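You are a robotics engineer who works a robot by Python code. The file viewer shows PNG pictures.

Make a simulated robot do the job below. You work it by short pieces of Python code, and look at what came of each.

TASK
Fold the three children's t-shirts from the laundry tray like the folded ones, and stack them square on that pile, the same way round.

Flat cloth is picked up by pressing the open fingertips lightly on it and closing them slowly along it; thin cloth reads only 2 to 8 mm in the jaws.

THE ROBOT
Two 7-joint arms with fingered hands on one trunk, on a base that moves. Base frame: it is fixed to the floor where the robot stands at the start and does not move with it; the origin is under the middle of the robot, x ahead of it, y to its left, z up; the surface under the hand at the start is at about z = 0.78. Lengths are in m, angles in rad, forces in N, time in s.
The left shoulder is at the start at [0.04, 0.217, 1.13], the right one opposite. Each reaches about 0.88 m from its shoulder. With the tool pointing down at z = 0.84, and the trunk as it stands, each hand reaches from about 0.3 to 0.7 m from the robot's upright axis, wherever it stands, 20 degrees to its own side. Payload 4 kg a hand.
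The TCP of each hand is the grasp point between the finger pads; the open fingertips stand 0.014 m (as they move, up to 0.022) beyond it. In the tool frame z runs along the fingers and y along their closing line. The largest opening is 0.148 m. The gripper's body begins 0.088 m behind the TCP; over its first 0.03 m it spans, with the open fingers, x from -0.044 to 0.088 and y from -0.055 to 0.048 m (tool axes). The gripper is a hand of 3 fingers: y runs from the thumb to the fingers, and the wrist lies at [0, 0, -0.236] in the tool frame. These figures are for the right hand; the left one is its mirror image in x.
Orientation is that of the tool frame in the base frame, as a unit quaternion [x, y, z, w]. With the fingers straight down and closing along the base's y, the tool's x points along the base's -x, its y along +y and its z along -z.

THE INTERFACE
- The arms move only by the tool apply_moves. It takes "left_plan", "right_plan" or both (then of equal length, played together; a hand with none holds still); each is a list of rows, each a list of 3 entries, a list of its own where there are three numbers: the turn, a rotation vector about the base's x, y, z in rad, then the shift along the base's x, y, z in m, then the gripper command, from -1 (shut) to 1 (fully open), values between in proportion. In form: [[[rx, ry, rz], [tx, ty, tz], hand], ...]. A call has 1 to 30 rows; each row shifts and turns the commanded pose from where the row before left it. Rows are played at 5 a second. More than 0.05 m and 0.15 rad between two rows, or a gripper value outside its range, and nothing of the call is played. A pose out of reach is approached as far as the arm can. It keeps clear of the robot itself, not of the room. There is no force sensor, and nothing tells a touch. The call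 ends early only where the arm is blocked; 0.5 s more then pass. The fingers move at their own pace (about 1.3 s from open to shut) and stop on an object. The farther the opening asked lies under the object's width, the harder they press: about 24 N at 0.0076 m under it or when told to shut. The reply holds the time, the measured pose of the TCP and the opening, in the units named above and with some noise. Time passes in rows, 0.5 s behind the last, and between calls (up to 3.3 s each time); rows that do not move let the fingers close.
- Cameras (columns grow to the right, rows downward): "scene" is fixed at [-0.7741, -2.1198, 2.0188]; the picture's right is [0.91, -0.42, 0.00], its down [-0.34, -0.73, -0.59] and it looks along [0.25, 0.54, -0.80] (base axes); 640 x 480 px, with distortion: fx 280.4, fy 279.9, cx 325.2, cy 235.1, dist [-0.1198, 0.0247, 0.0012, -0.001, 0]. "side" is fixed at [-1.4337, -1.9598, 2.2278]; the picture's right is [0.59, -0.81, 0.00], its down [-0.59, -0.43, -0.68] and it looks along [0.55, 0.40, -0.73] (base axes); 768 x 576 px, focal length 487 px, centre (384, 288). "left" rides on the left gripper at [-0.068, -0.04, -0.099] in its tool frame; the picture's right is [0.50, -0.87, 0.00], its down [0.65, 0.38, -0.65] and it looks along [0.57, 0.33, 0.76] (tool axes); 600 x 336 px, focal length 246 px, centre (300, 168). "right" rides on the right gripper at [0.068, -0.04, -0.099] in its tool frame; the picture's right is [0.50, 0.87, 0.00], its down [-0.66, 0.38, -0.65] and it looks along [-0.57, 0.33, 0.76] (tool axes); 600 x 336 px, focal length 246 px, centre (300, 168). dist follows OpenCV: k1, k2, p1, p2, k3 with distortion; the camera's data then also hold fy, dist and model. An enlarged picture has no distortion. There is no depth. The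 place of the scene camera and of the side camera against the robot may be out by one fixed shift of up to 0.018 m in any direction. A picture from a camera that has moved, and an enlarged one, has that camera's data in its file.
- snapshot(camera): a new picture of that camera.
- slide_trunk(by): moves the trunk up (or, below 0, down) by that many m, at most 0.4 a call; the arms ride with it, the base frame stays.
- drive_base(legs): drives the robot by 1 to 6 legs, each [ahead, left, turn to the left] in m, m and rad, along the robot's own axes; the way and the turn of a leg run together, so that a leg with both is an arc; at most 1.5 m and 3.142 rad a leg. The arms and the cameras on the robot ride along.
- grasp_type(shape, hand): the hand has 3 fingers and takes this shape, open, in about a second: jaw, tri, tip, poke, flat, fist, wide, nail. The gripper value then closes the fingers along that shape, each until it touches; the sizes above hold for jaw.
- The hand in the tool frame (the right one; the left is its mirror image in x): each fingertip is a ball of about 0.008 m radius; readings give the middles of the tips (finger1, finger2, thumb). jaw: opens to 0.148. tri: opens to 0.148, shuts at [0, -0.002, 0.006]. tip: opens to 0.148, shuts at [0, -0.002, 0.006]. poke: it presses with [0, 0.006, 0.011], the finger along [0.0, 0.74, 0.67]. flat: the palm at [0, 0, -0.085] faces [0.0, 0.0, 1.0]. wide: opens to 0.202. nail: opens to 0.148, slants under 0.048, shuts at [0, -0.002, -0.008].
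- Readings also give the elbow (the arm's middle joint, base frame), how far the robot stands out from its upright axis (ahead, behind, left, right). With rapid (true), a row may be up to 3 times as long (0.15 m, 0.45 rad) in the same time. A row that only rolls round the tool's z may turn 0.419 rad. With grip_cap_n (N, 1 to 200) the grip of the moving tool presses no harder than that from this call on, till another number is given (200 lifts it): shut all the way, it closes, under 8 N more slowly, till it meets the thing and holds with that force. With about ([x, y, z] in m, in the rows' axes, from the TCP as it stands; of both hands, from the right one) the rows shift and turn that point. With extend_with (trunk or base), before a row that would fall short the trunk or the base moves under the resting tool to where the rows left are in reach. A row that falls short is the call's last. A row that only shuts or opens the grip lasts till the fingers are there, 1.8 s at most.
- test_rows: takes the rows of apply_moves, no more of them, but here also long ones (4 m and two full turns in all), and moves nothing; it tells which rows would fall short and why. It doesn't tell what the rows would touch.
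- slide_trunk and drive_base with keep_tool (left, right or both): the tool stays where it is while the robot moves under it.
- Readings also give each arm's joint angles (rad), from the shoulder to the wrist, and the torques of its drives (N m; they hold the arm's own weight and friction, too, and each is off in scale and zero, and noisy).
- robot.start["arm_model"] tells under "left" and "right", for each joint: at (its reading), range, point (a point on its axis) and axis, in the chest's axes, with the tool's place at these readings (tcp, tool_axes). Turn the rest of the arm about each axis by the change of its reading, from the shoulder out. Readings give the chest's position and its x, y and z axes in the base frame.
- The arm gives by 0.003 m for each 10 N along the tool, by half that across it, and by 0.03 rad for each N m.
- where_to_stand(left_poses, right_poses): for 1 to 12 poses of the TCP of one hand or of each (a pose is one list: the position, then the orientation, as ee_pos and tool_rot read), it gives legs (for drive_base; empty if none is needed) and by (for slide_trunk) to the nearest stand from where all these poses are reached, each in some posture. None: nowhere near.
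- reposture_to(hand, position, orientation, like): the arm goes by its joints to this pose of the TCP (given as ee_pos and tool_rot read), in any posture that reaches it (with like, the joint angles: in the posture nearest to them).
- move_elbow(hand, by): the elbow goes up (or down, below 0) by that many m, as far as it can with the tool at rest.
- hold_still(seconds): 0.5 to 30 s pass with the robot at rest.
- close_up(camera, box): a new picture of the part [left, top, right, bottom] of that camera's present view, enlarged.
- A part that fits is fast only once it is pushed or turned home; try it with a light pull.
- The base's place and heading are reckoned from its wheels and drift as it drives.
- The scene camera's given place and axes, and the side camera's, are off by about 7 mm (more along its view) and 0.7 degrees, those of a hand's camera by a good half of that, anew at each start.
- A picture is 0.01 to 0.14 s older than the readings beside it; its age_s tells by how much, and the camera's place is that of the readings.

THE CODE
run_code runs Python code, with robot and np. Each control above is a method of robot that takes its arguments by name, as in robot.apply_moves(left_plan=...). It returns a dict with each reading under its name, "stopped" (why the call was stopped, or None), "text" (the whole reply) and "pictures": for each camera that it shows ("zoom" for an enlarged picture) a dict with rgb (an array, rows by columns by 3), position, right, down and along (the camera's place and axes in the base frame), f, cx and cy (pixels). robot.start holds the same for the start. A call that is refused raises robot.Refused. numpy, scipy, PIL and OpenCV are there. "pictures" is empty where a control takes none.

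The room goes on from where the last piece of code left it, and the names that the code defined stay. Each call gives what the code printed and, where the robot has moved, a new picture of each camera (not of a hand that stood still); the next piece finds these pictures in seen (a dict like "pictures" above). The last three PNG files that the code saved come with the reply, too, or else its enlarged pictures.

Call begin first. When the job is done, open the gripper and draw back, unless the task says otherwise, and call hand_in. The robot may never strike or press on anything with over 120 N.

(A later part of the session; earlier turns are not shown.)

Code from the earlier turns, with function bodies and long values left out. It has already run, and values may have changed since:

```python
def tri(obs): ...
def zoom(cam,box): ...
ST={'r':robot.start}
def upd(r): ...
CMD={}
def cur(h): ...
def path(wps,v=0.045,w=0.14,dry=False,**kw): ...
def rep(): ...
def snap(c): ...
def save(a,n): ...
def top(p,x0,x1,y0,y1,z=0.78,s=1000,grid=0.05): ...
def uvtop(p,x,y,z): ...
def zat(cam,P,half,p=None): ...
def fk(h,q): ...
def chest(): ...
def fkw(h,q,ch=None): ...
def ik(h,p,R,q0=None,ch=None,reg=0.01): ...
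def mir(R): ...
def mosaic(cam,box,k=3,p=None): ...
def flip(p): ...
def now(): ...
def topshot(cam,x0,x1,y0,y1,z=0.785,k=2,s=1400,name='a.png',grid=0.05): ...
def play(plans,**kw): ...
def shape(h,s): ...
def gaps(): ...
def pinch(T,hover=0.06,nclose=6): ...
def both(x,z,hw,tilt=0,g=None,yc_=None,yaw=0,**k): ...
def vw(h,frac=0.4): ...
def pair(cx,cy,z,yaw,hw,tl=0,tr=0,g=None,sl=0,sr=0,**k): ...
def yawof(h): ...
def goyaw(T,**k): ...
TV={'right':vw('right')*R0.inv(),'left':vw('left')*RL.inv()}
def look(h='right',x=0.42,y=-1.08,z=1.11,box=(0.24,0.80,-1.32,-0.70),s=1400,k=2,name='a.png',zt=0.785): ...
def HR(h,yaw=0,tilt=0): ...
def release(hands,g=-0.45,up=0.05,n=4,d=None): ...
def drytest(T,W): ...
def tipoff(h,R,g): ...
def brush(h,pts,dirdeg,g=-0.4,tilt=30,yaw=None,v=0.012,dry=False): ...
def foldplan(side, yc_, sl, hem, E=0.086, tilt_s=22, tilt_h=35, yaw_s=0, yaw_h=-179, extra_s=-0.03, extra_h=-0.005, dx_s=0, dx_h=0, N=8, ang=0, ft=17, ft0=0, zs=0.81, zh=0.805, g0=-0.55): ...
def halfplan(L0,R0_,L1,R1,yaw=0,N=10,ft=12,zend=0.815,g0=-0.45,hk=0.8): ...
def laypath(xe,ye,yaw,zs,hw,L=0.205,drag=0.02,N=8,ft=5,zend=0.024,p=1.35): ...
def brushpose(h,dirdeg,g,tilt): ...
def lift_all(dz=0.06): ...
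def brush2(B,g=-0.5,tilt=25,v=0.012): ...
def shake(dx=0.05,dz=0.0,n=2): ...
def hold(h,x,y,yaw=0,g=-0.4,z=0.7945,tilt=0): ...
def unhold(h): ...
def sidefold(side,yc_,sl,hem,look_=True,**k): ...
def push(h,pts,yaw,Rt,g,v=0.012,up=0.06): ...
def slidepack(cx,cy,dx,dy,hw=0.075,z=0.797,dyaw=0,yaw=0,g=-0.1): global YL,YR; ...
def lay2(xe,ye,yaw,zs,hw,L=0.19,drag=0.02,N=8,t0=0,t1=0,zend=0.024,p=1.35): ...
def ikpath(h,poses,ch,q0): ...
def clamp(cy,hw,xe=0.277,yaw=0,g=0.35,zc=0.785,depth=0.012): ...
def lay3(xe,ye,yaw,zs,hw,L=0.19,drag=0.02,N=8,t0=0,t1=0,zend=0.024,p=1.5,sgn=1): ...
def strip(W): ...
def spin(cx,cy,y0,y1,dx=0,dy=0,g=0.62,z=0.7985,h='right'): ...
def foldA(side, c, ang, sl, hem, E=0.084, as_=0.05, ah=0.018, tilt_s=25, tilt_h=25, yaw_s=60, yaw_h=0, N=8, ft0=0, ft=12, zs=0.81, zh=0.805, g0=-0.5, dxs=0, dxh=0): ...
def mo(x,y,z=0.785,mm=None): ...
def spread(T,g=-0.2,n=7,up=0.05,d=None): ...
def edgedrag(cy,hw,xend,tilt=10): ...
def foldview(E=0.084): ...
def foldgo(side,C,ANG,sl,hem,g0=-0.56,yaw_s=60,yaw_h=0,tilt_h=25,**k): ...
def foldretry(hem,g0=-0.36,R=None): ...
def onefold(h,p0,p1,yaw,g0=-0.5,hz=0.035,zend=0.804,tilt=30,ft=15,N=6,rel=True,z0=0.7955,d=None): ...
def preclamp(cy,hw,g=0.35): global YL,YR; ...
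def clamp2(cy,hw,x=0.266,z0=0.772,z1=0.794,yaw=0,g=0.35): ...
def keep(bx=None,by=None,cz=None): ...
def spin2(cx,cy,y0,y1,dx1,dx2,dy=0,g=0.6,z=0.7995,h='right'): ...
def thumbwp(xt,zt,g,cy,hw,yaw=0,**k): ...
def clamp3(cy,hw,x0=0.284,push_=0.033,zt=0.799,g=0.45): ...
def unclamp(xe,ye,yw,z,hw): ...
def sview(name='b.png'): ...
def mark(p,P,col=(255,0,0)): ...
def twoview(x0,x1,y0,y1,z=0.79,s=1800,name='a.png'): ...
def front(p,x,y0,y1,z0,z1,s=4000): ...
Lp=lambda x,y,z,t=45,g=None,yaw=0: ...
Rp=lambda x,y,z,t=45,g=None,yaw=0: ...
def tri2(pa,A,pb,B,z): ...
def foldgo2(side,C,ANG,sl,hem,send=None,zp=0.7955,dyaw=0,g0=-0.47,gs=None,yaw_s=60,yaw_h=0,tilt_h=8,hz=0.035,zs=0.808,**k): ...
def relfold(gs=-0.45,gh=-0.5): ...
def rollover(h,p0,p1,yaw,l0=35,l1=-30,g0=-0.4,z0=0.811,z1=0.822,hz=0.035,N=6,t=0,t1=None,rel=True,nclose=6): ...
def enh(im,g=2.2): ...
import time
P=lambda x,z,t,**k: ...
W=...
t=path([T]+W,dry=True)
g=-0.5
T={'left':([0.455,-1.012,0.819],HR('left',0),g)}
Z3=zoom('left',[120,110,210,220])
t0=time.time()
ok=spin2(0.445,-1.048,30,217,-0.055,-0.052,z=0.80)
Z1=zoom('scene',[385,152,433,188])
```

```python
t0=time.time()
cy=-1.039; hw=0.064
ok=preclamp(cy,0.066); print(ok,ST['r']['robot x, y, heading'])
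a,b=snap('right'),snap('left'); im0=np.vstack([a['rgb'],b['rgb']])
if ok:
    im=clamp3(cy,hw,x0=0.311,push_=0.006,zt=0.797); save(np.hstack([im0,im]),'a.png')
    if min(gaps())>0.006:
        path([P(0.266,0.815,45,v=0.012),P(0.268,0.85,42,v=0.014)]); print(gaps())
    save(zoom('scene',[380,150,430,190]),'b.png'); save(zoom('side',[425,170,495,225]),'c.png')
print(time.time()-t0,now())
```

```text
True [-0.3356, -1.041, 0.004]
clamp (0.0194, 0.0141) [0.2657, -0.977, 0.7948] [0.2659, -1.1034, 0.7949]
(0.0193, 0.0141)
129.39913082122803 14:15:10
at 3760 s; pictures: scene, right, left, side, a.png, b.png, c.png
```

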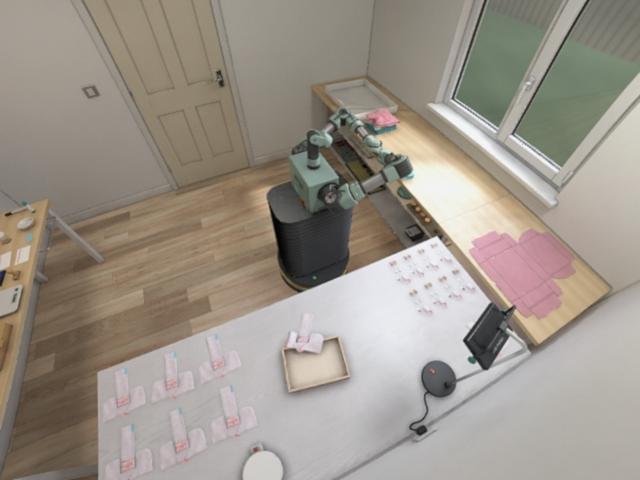

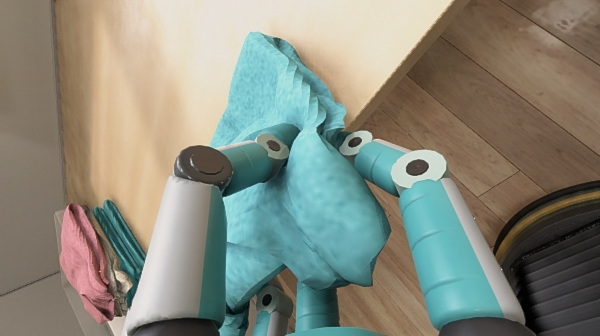

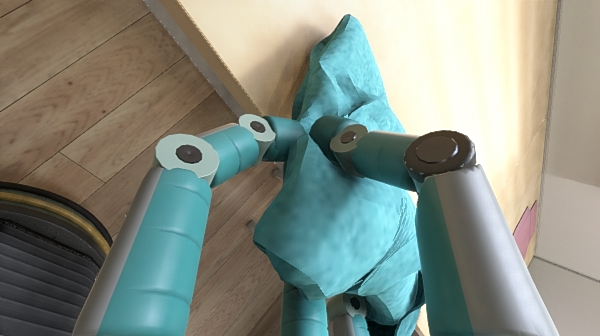

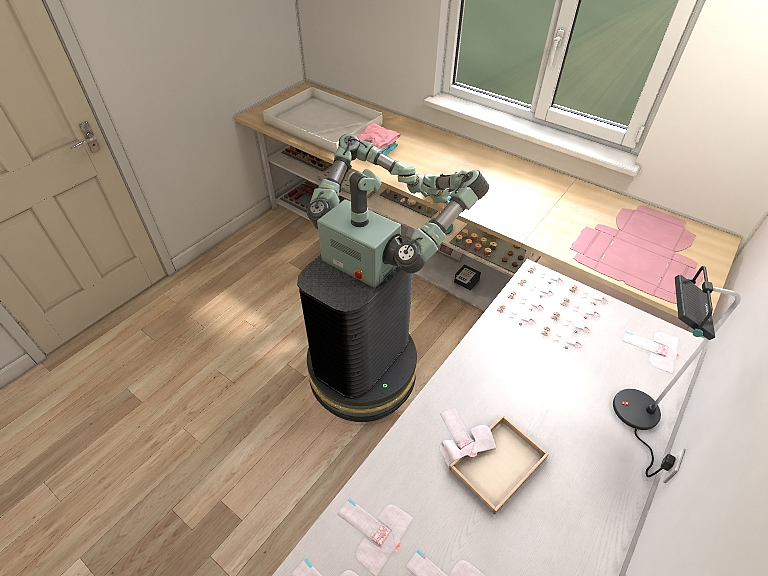

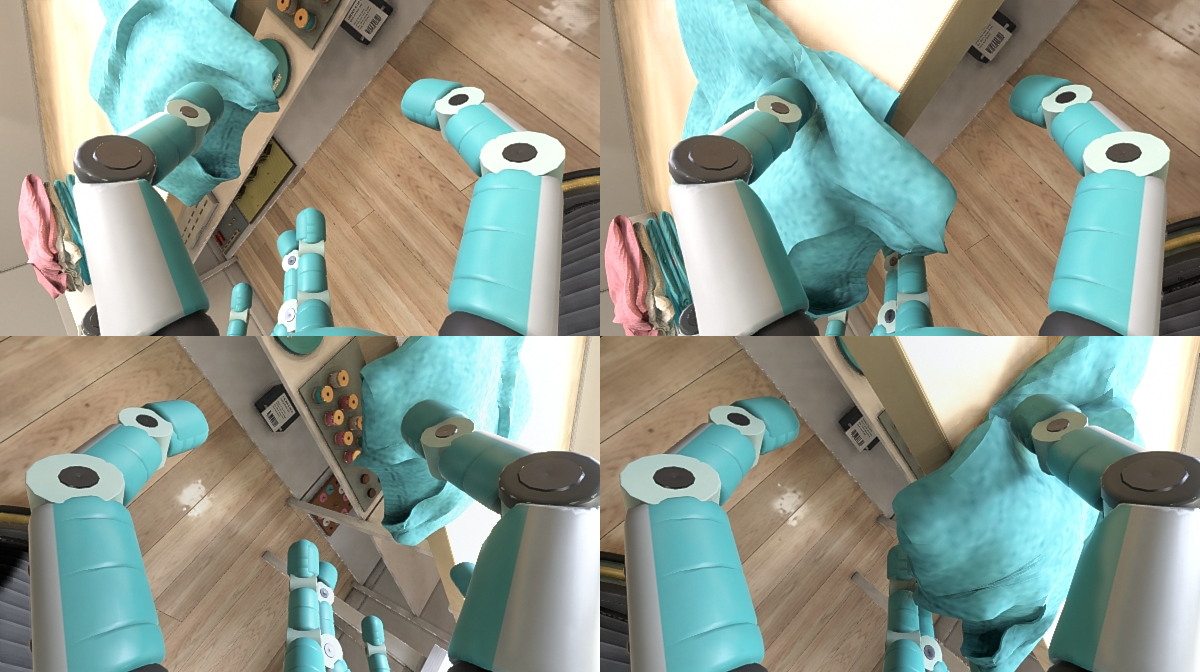

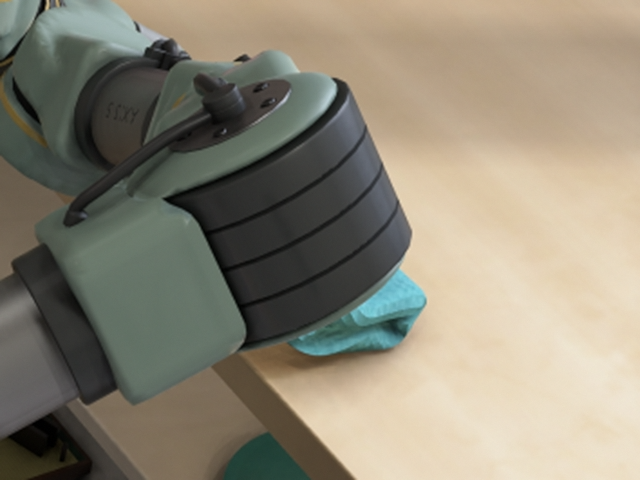

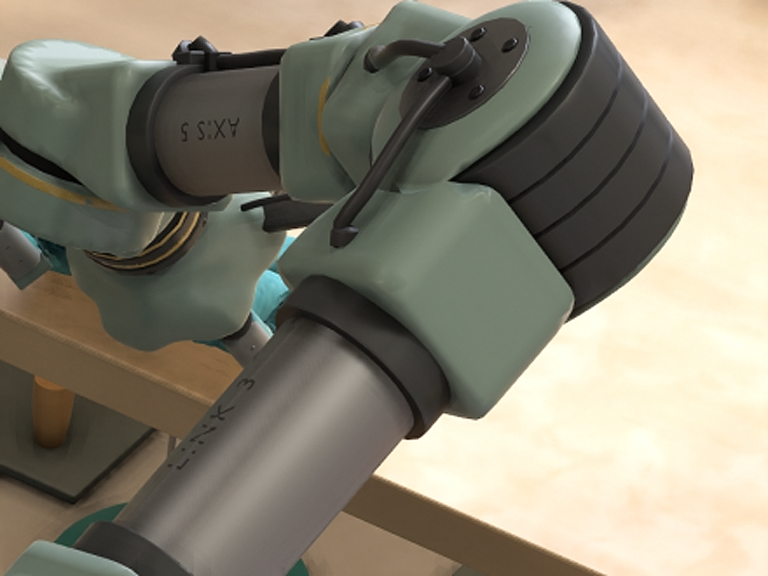

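```python
t0=time.time()
path([P(0.295,0.90,40,v=0.018),P(0.32,0.95,36,v=0.02)]); print(gaps())
save(zoom('scene',[380,135,440,190]),'b.png'); save(zoom('side',[410,150,500,225]),'c.png')
print(time.time()-t0,now())
```

```text
(0.0193, 0.0141)
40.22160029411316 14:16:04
at 3763 s; pictures: scene, right, left, side, b.png, c.png
```

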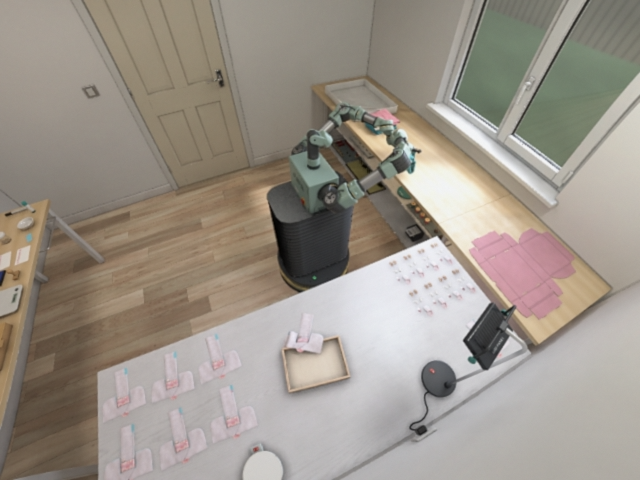

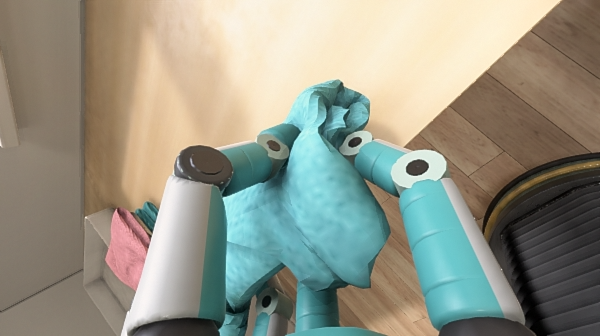

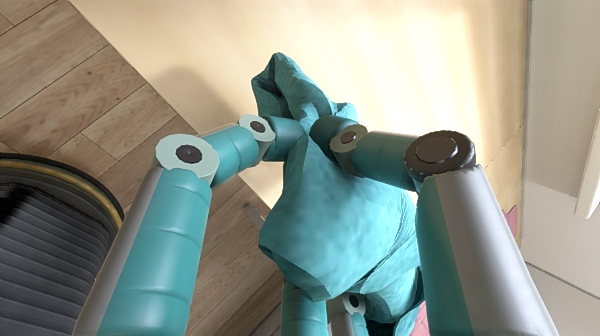

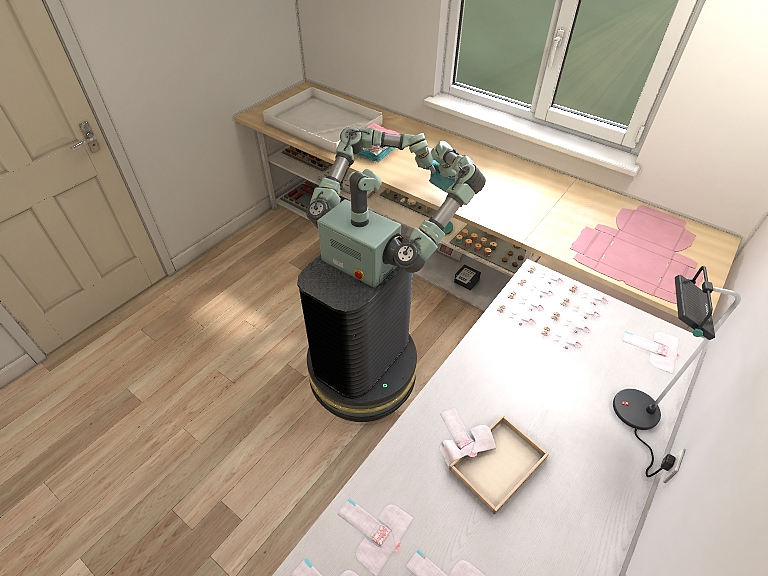

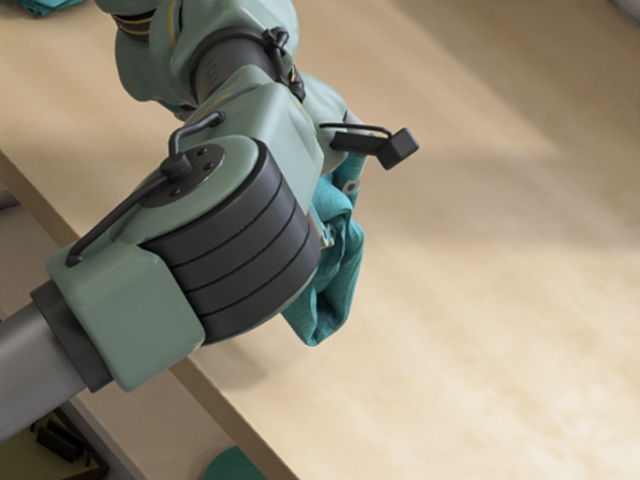

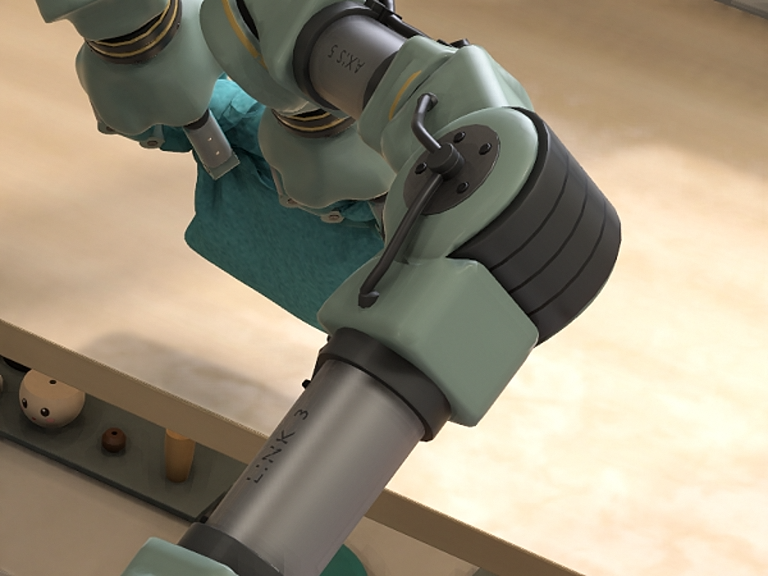

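```python
t0=time.time()
W=[P(0.33,0.98,35,v=0.025),pair(0.345,cy,1.07,3,hw,33,33,v=0.03)]
t=path(W,dry=True); print(t[:300])
if 'short' not in t:
    path(W); print(gaps())
    x,y,h=ST['r']['robot x, y, heading']
    r=robot.drive_base(legs=[[0.0,0.28,0],[-0.165-x,-0.49-y-0.28,-h]]); upd(r); CMD.clear(); print(r['stopped'],ST['r']['robot x, y, heading'],gaps(),ST['r']['left_ee_pos'],ST['r']['right_ee_pos'],ST['r']['chest position'])
    a,b=twoview(0.34,0.68,-0.66,-0.33,z=0.87,s=1900)
    save(zoom('scene',[355,85,420,140]),'b.png'); save(zoom('side',[335,100,425,170]),'c.png')
print(time.time()-t0,now())
```

```text
every row is in reach
left fingertips at the last pose, as now bent (base frame): [[0.339, -0.968, 1.067], [0.338, -0.983, 1.065], [0.353, -0.974, 1.074]]
right fingertips at the last pose, as now bent (base frame): [[0.346, -1.107, 1.066], [0.345, -1.099, 1.066], [0.363, -1.101, 1.073]]
(0.0197, 0.0141)
None [-0.163, -0.492, -0.004] (0.0197, 0.0142) [0.5129, -0.425, 1.0692] [0.5196, -0.5517, 1.0705] [-0.1598, -0.4912, 0.985]
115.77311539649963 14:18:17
at 3770 s; pictures: scene, right, left, side, a.png, b.png, c.png
```

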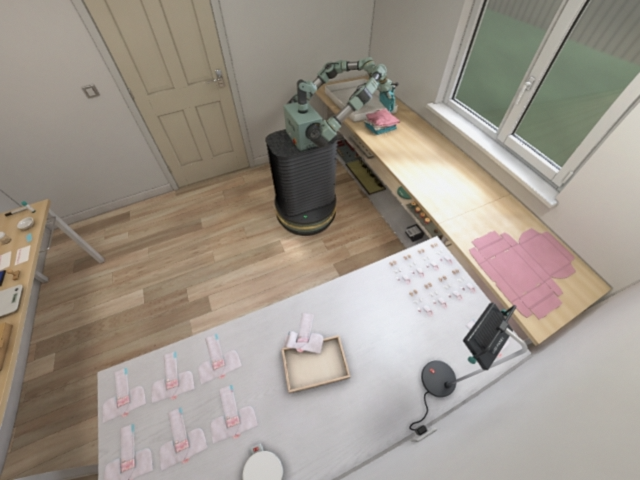

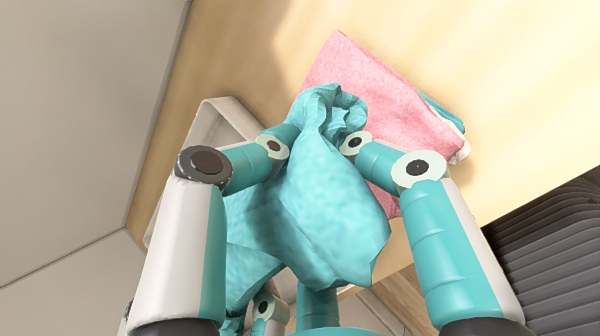

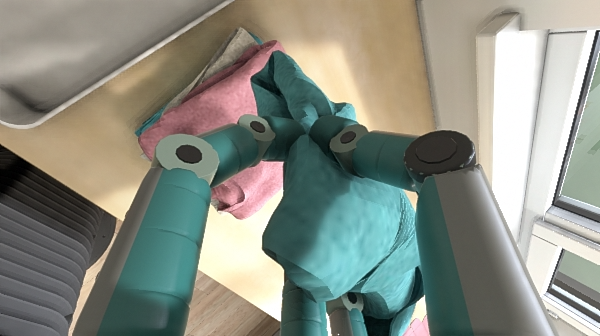

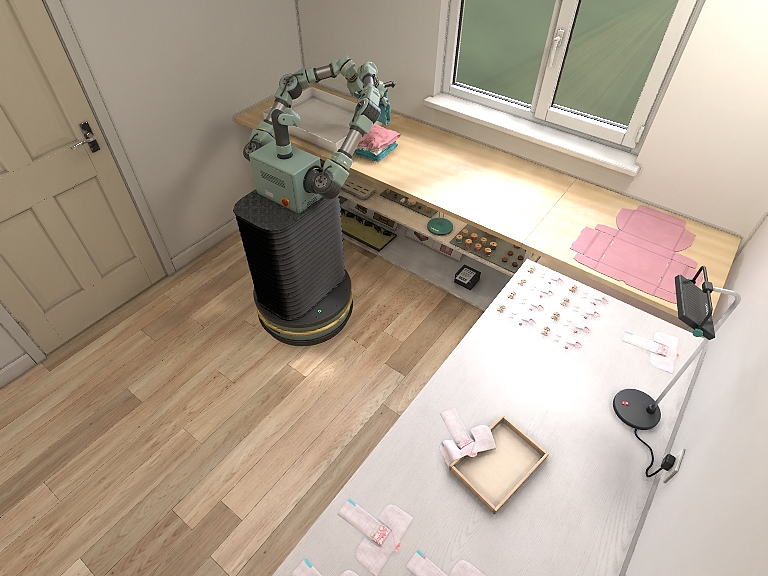

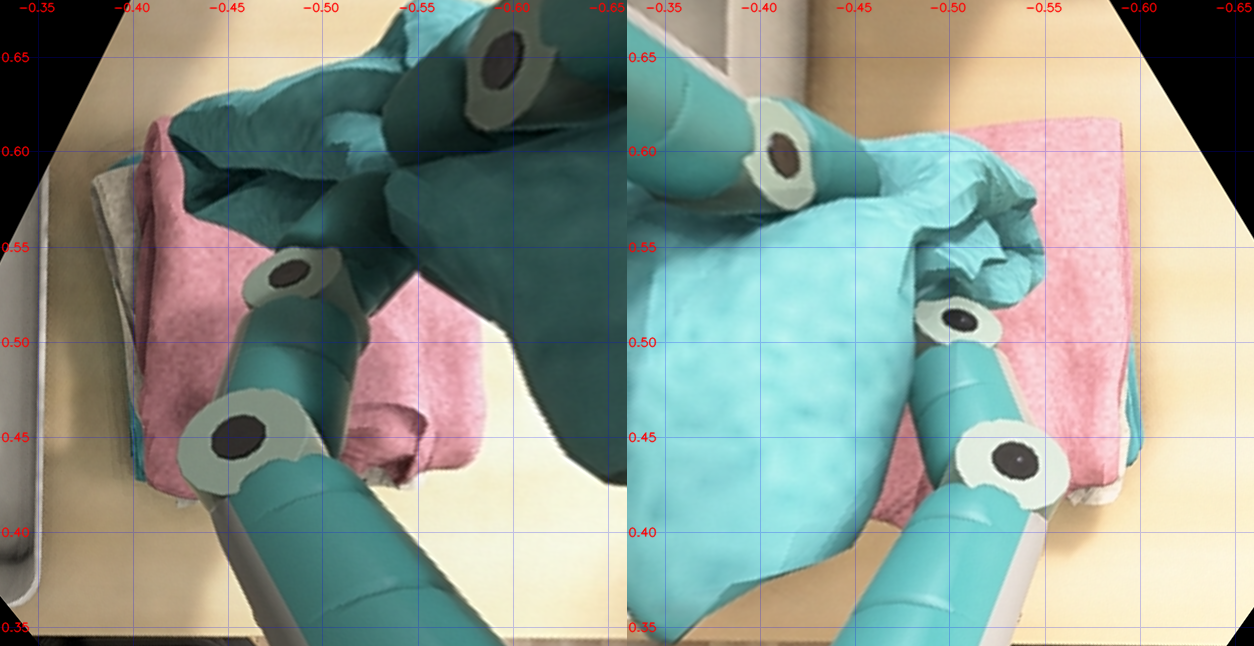

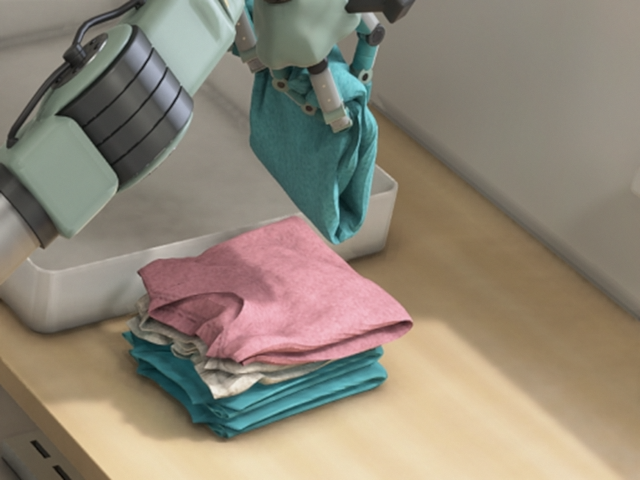

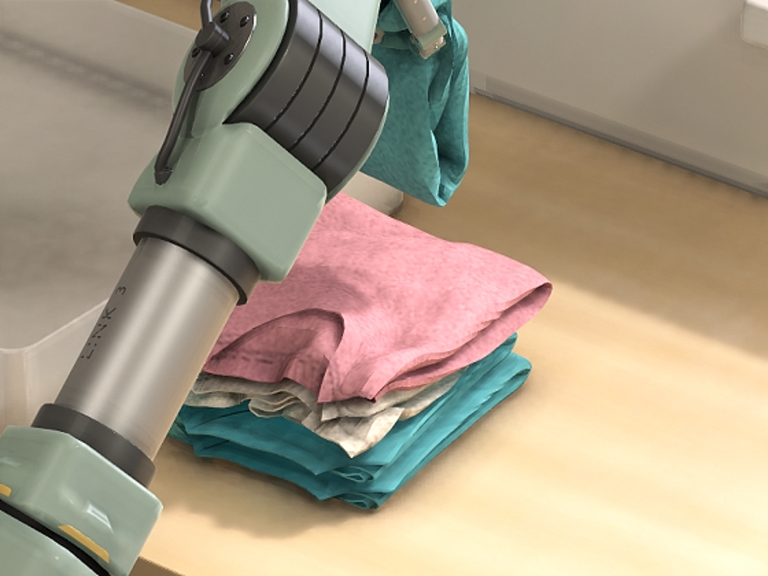

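```python
def topinv(p,xy,z0,z1):
    c=np.array(p['position']); q=np.array([*xy,z0]); return np.round((c+(q-c)*(c[2]-z1)/(c[2]-z0))[:2],3)
print(a['position'],b['position'])
for z in (0.80,0.82):
    print(z,'L far',topinv(a,(0.597,-0.381),0.87,z),'L near',topinv(a,(0.428,-0.402),0.87,z),'R near',topinv(b,(0.44,-0.602),0.87,z),'R mid',topinv(b,(0.50,-0.597),0.87,z))
ZS=zoom('scene',[355,85,420,140]); ZD=zoom('side',[335,100,425,170])
print('pink far right',tri([(ZS,412,322),(ZD,551,285)]))
print('pink near right',tri([(ZS,240,361),(ZD,372,400)]))
print('pink scoop',tri([(ZS,243,299),(ZD,343,313)]))
print('base near right',tri([(ZS,228,437),(ZD,372,509)]))
print('base far right',tri([(ZS,387,376),(ZD,530,367)]))
print('base top far right',tri([(ZS,383,349),(ZD,517,337)]))
print('packet low right',tri([(ZS,335,242),(ZD,443,205)]))
```

```text
[ 0.4887 -0.3554  1.1727] [ 0.4998 -0.62    1.1754]
0.8 L far [ 0.622 -0.387] L near [ 0.414 -0.413] R near [ 0.426 -0.598] R mid [ 0.5   -0.592]
0.82 L far [ 0.615 -0.385] L near [ 0.418 -0.41 ] R near [ 0.43  -0.599] R mid [ 0.5   -0.593]
pink far right (array([ 0.5626, -0.6125,  0.8688]), array([0.0037, 0.0037]))
pink near right (array([ 0.3751, -0.605 ,  0.8727]), array([0.0032, 0.0032]))
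pink scoop (array([ 0.3942, -0.5685,  0.911 ]), array([0.0041, 0.0041]))
base near right (array([ 0.3791, -0.6014,  0.7901]), array([0.0034, 0.0034]))
base far right (array([ 0.5578, -0.6006,  0.807 ]), array([0.0038, 0.0038]))
base top far right (array([ 0.5507, -0.5942,  0.8321]), array([0.0022, 0.0022]))
packet low right (array([ 0.4683, -0.5924,  0.9602]), array([0.0037, 0.0037]))
at 3770 s; pictures: 3052_zoom.png, 3053_zoom.png
```

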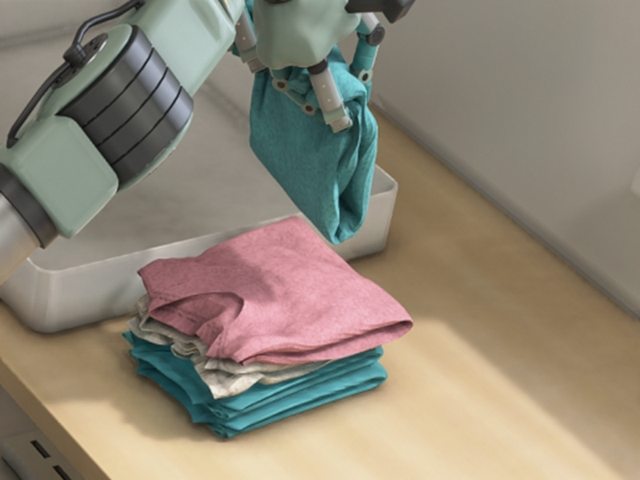

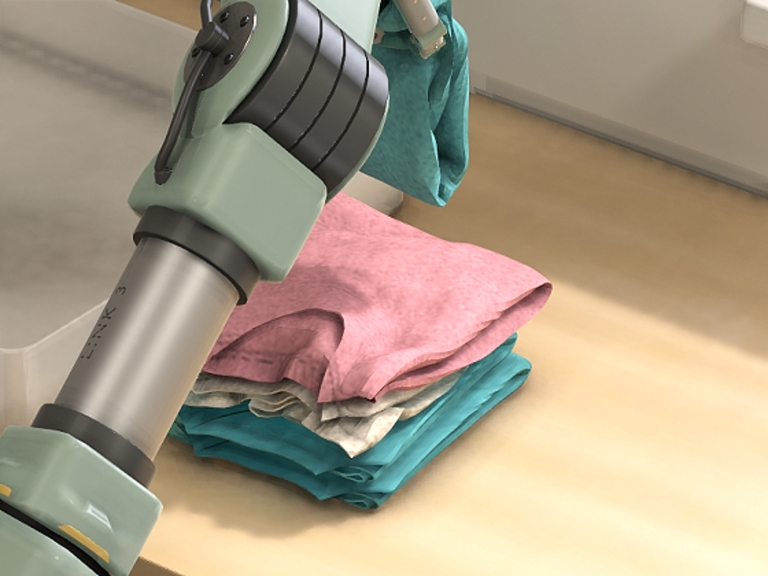

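```python
t0=time.time()
xe,ye,yw,zs=0.484,-0.499,2.5,0.875
W=lay3(xe=xe,ye=ye,yaw=yw,zs=zs,hw=hw,L=0.125,drag=-0.024,N=6,t0=38,t1=45,zend=0.025,p=1.3,sgn=-1)
p0=(W[0]['left'][0]+W[0]['right'][0])/2
A=[pair(p0[0],p0[1],1.045,yw,hw,37,37,v=0.02)]
t=path(A+W,dry=True); print(t[:300],p0)
if 'short' not in t:
    path(A+[{**A[0],'n':2}]+[{**W[0],'v':0.015}]+W[1:]); print(gaps(),ST['r']['left_ee_pos'],ST['r']['right_ee_pos'])
    a,b=twoview(0.34,0.68,-0.66,-0.33,z=0.885,s=1900)
    save(zoom('scene',[355,85,420,140]),'b.png'); save(zoom('side',[335,100,425,170]),'c.png')
print(time.time()-t0,now())
```

```text
every row is in reach
left fingertips at the last pose, as now bent (base frame): [[0.48, -0.429, 0.897], [0.479, -0.444, 0.895], [0.492, -0.435, 0.906]]
right fingertips at the last pose, as now bent (base frame): [[0.484, -0.569, 0.894], [0.483, -0.561, 0.894], [0.499, -0.563, 0.905]] [ 0.5849 -0.4946  1.    ]
(0.0197, 0.0141) [0.4809, -0.434, 0.8998] [0.4854, -0.5637, 0.8976]
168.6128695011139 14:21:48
at 3776 s; pictures: scene, right, left, side, a.png, b.png, c.png
```

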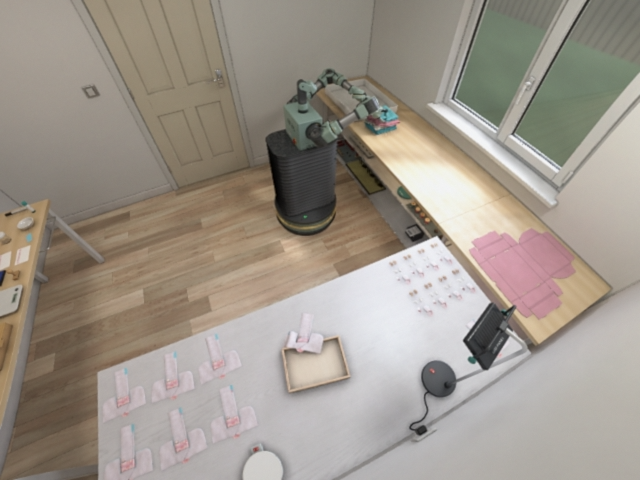

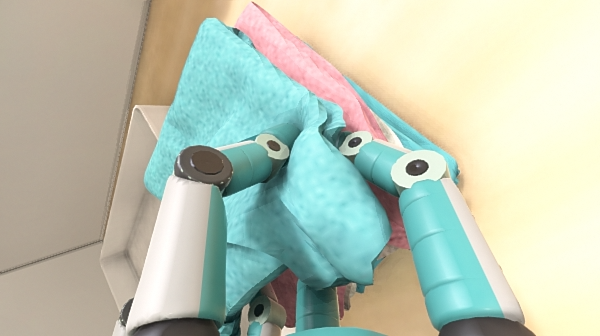

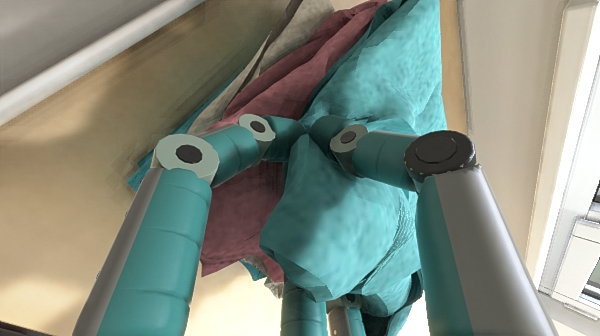

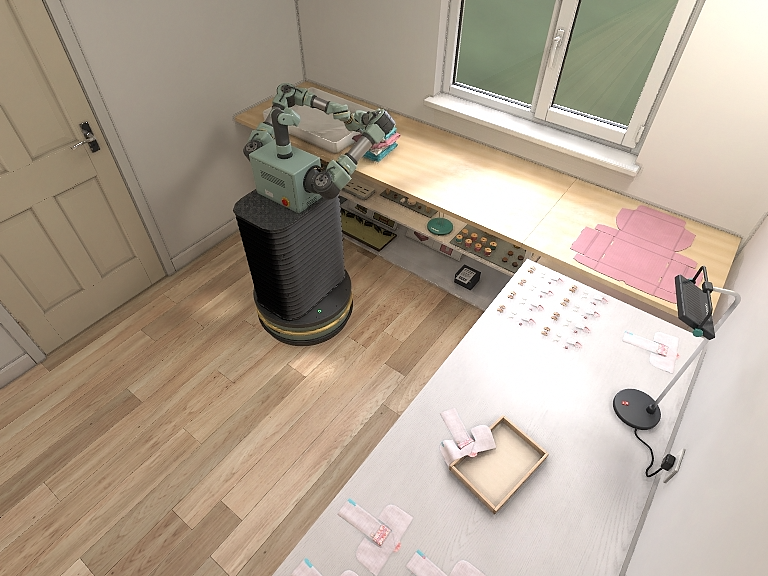

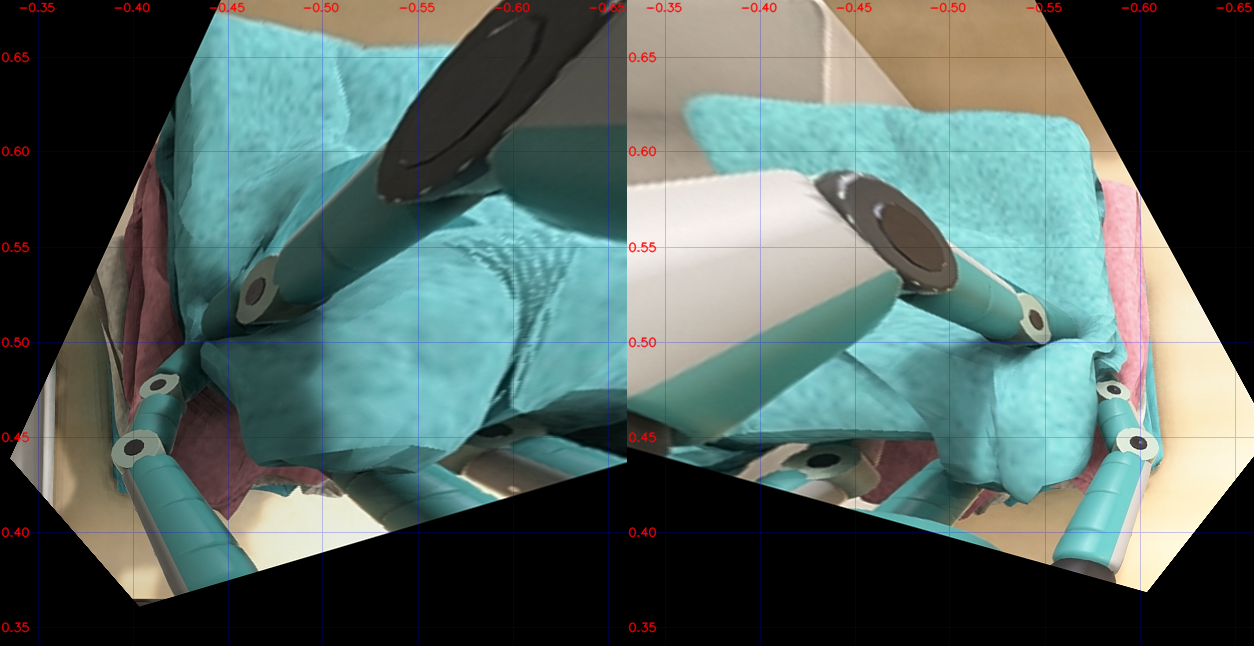

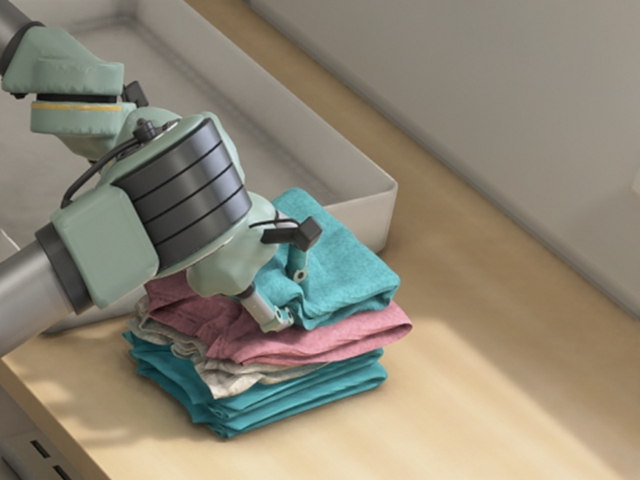

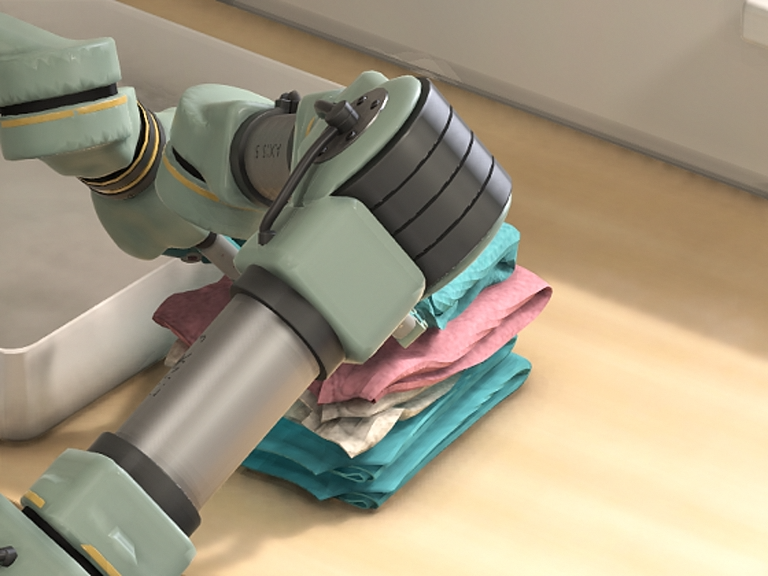

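```python
t0=time.time()
im=unclamp(xe,ye,yw,zs+0.025,hw); save(im,'c.png')
print(gaps(),ST['r']['left_ee_pos'])
ZS=zoom('scene',[355,85,420,140]); save(ZS['rgb'],'b.png'); ZD=zoom('side',[335,100,425,170]); save(ZD['rgb'],'a.png')
print(time.time()-t0,now())
```

```text
(0.0404, 0.041) [0.3499, -0.4063, 1.0598]
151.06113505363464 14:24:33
at 3781 s; pictures: scene, right, left, side, c.png, b.png, a.png
```

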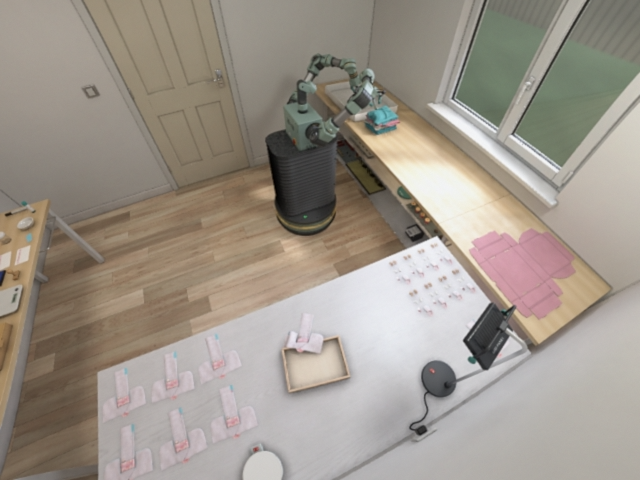

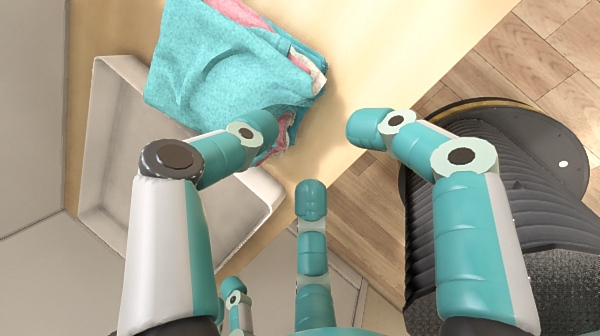

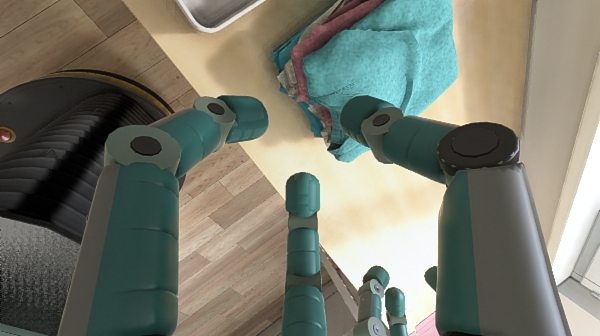

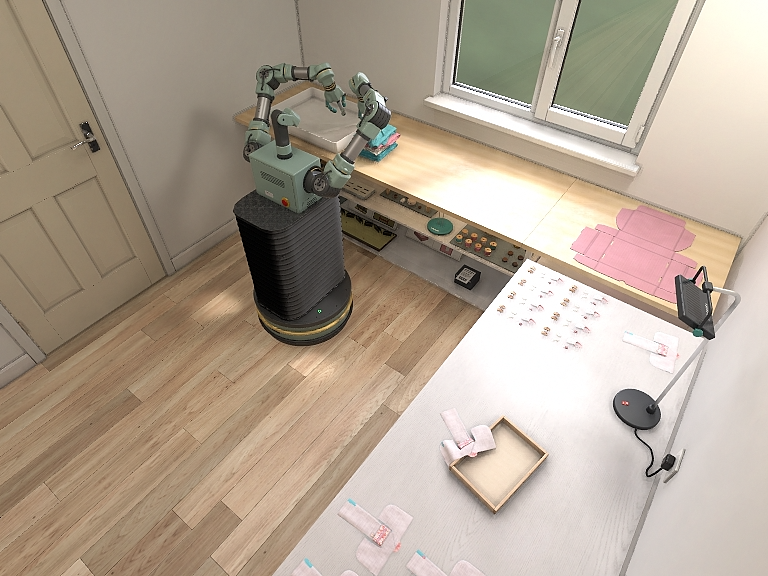

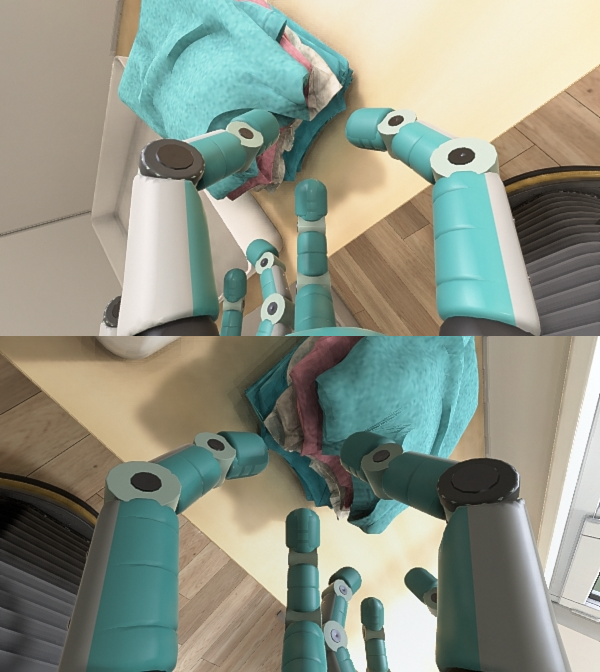

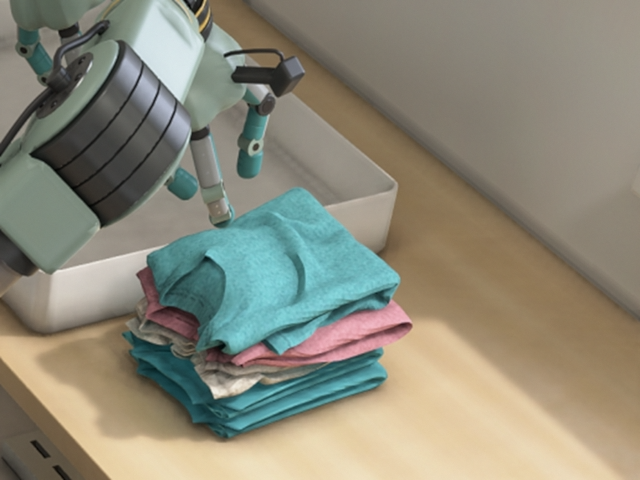

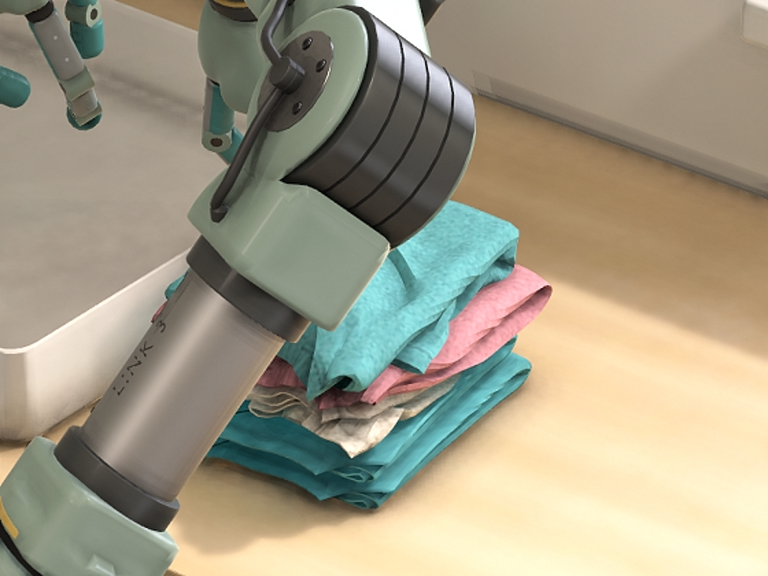

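```python
t0=time.time()
upd(robot.slide_trunk(by=float(1.20-ST['r']['chest position'][2]))); CMD.clear()
goyaw({'right':([0.40,-0.58,1.19],0,TV['right'],1),'left':([0.38,-0.20,1.14],0,None,1)}); shape('right','wide')
m=topshot('right',0.34,0.68,-0.66,-0.33,z=0.905,s=2600)
print(snap('right')['position'])
ZS=zoom('scene',[355,85,420,140]); save(ZS['rgb'],'b.png'); ZD=zoom('side',[335,100,425,170]); save(ZD['rgb'],'c.png')
print(time.time()-t0,now())
```

```text
[ 0.3607 -0.5995  1.3093]
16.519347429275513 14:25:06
at 3790 s; pictures: scene, right, left, side, a.png, b.png, c.png
```

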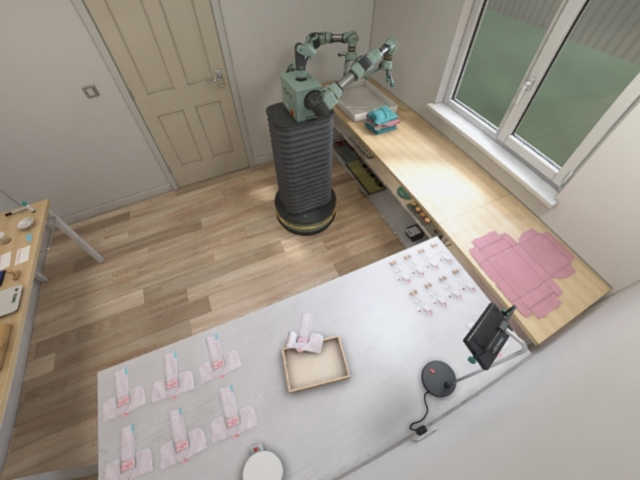

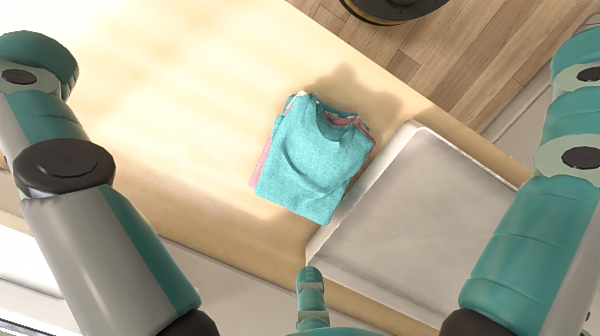

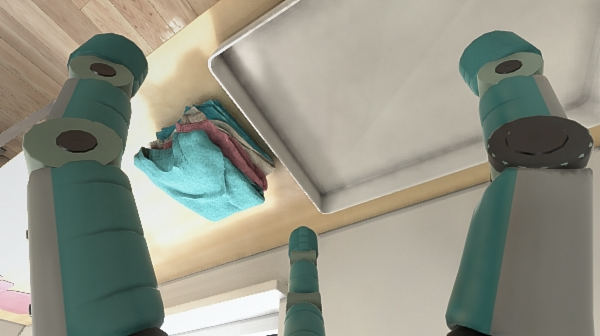

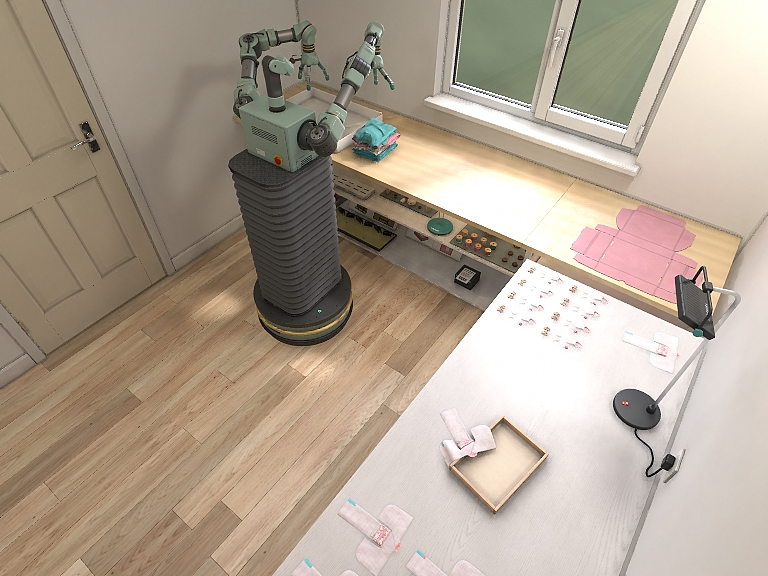

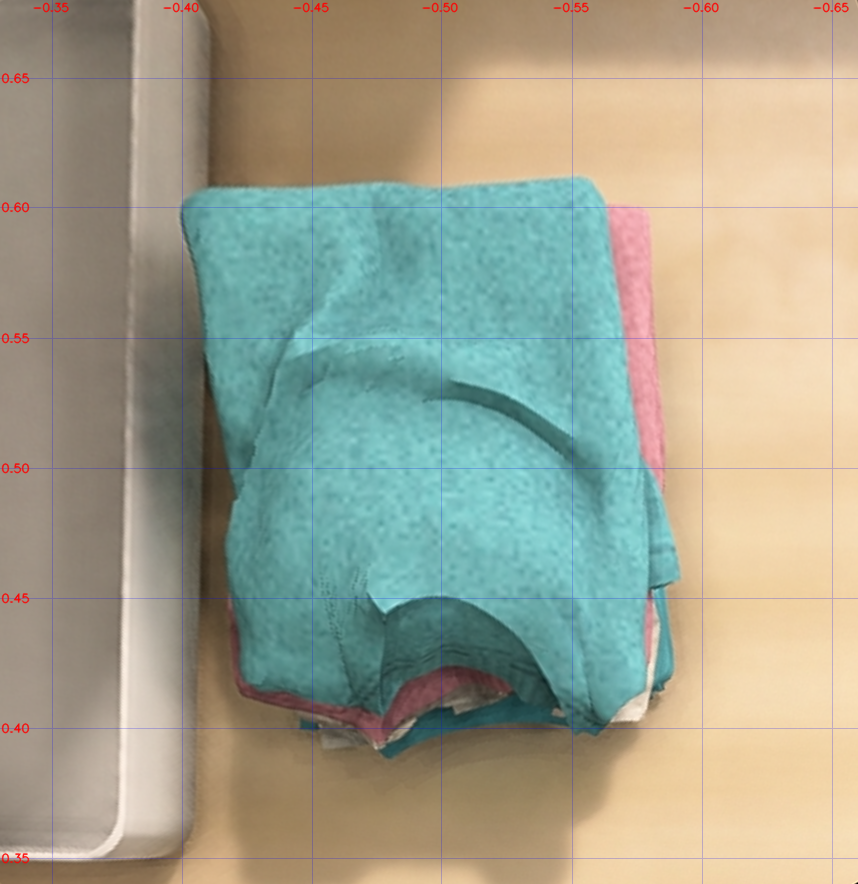

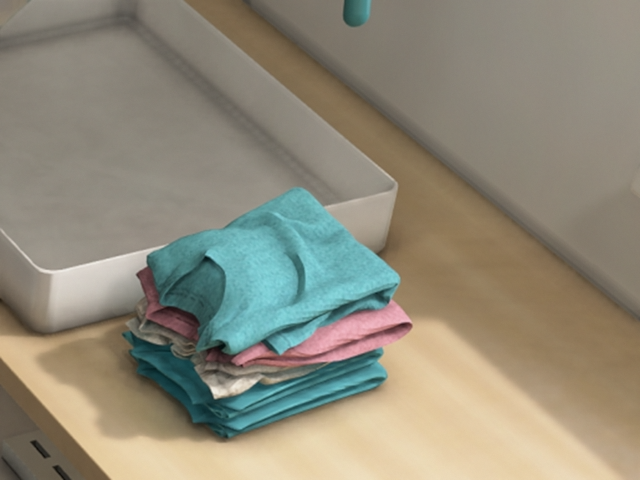

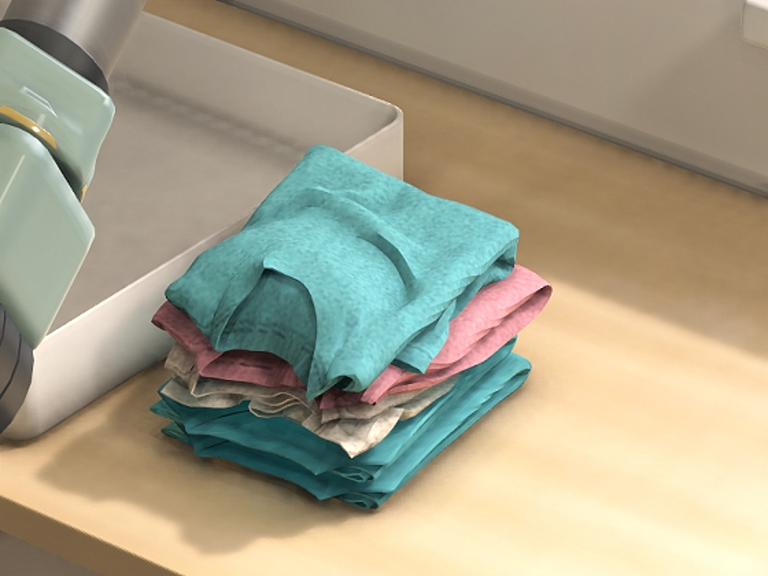

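```python
print('scoop',tri([(ZS,207,254),(ZD,265,267)]))
print('far right',tri([(ZS,399,277),(ZD,517,232)]))
print('far left',tri([(ZS,298,188),(ZD,318,145)]))
print('near left',tri([(ZS,148,257),(ZD,166,291)]))
print('near right',tri([(ZS,197,350),(ZD,309,400)]))
print('pleat',tri([(ZS,298,298),(ZD,411,287)]))
print('hem',tri([(ZS,280,356),(ZD,423,373)]))
Z3=zoom('left',[120,90,290,230]); save(Z3['rgb'],'a.png')
```

```text
scoop (array([ 0.386 , -0.5133,  0.9284]), array([0.0039, 0.0039]))
far right (array([ 0.5532, -0.5909,  0.9044]), array([0.0031, 0.0031]))
far left (array([ 0.5283, -0.4477,  0.929 ]), array([0.0051, 0.0051]))
near left (array([ 0.3647, -0.4487,  0.8988]), array([0.005, 0.005]))
near right (array([ 0.3433, -0.5794,  0.8785]), array([0.0037, 0.0037]))
pleat (array([ 0.444 , -0.5854,  0.9103]), array([0.0055, 0.0055]))
hem (array([ 0.4069, -0.6219,  0.8806]), array([0.0047, 0.0047]))
at 3790 s; pictures: a.png
```

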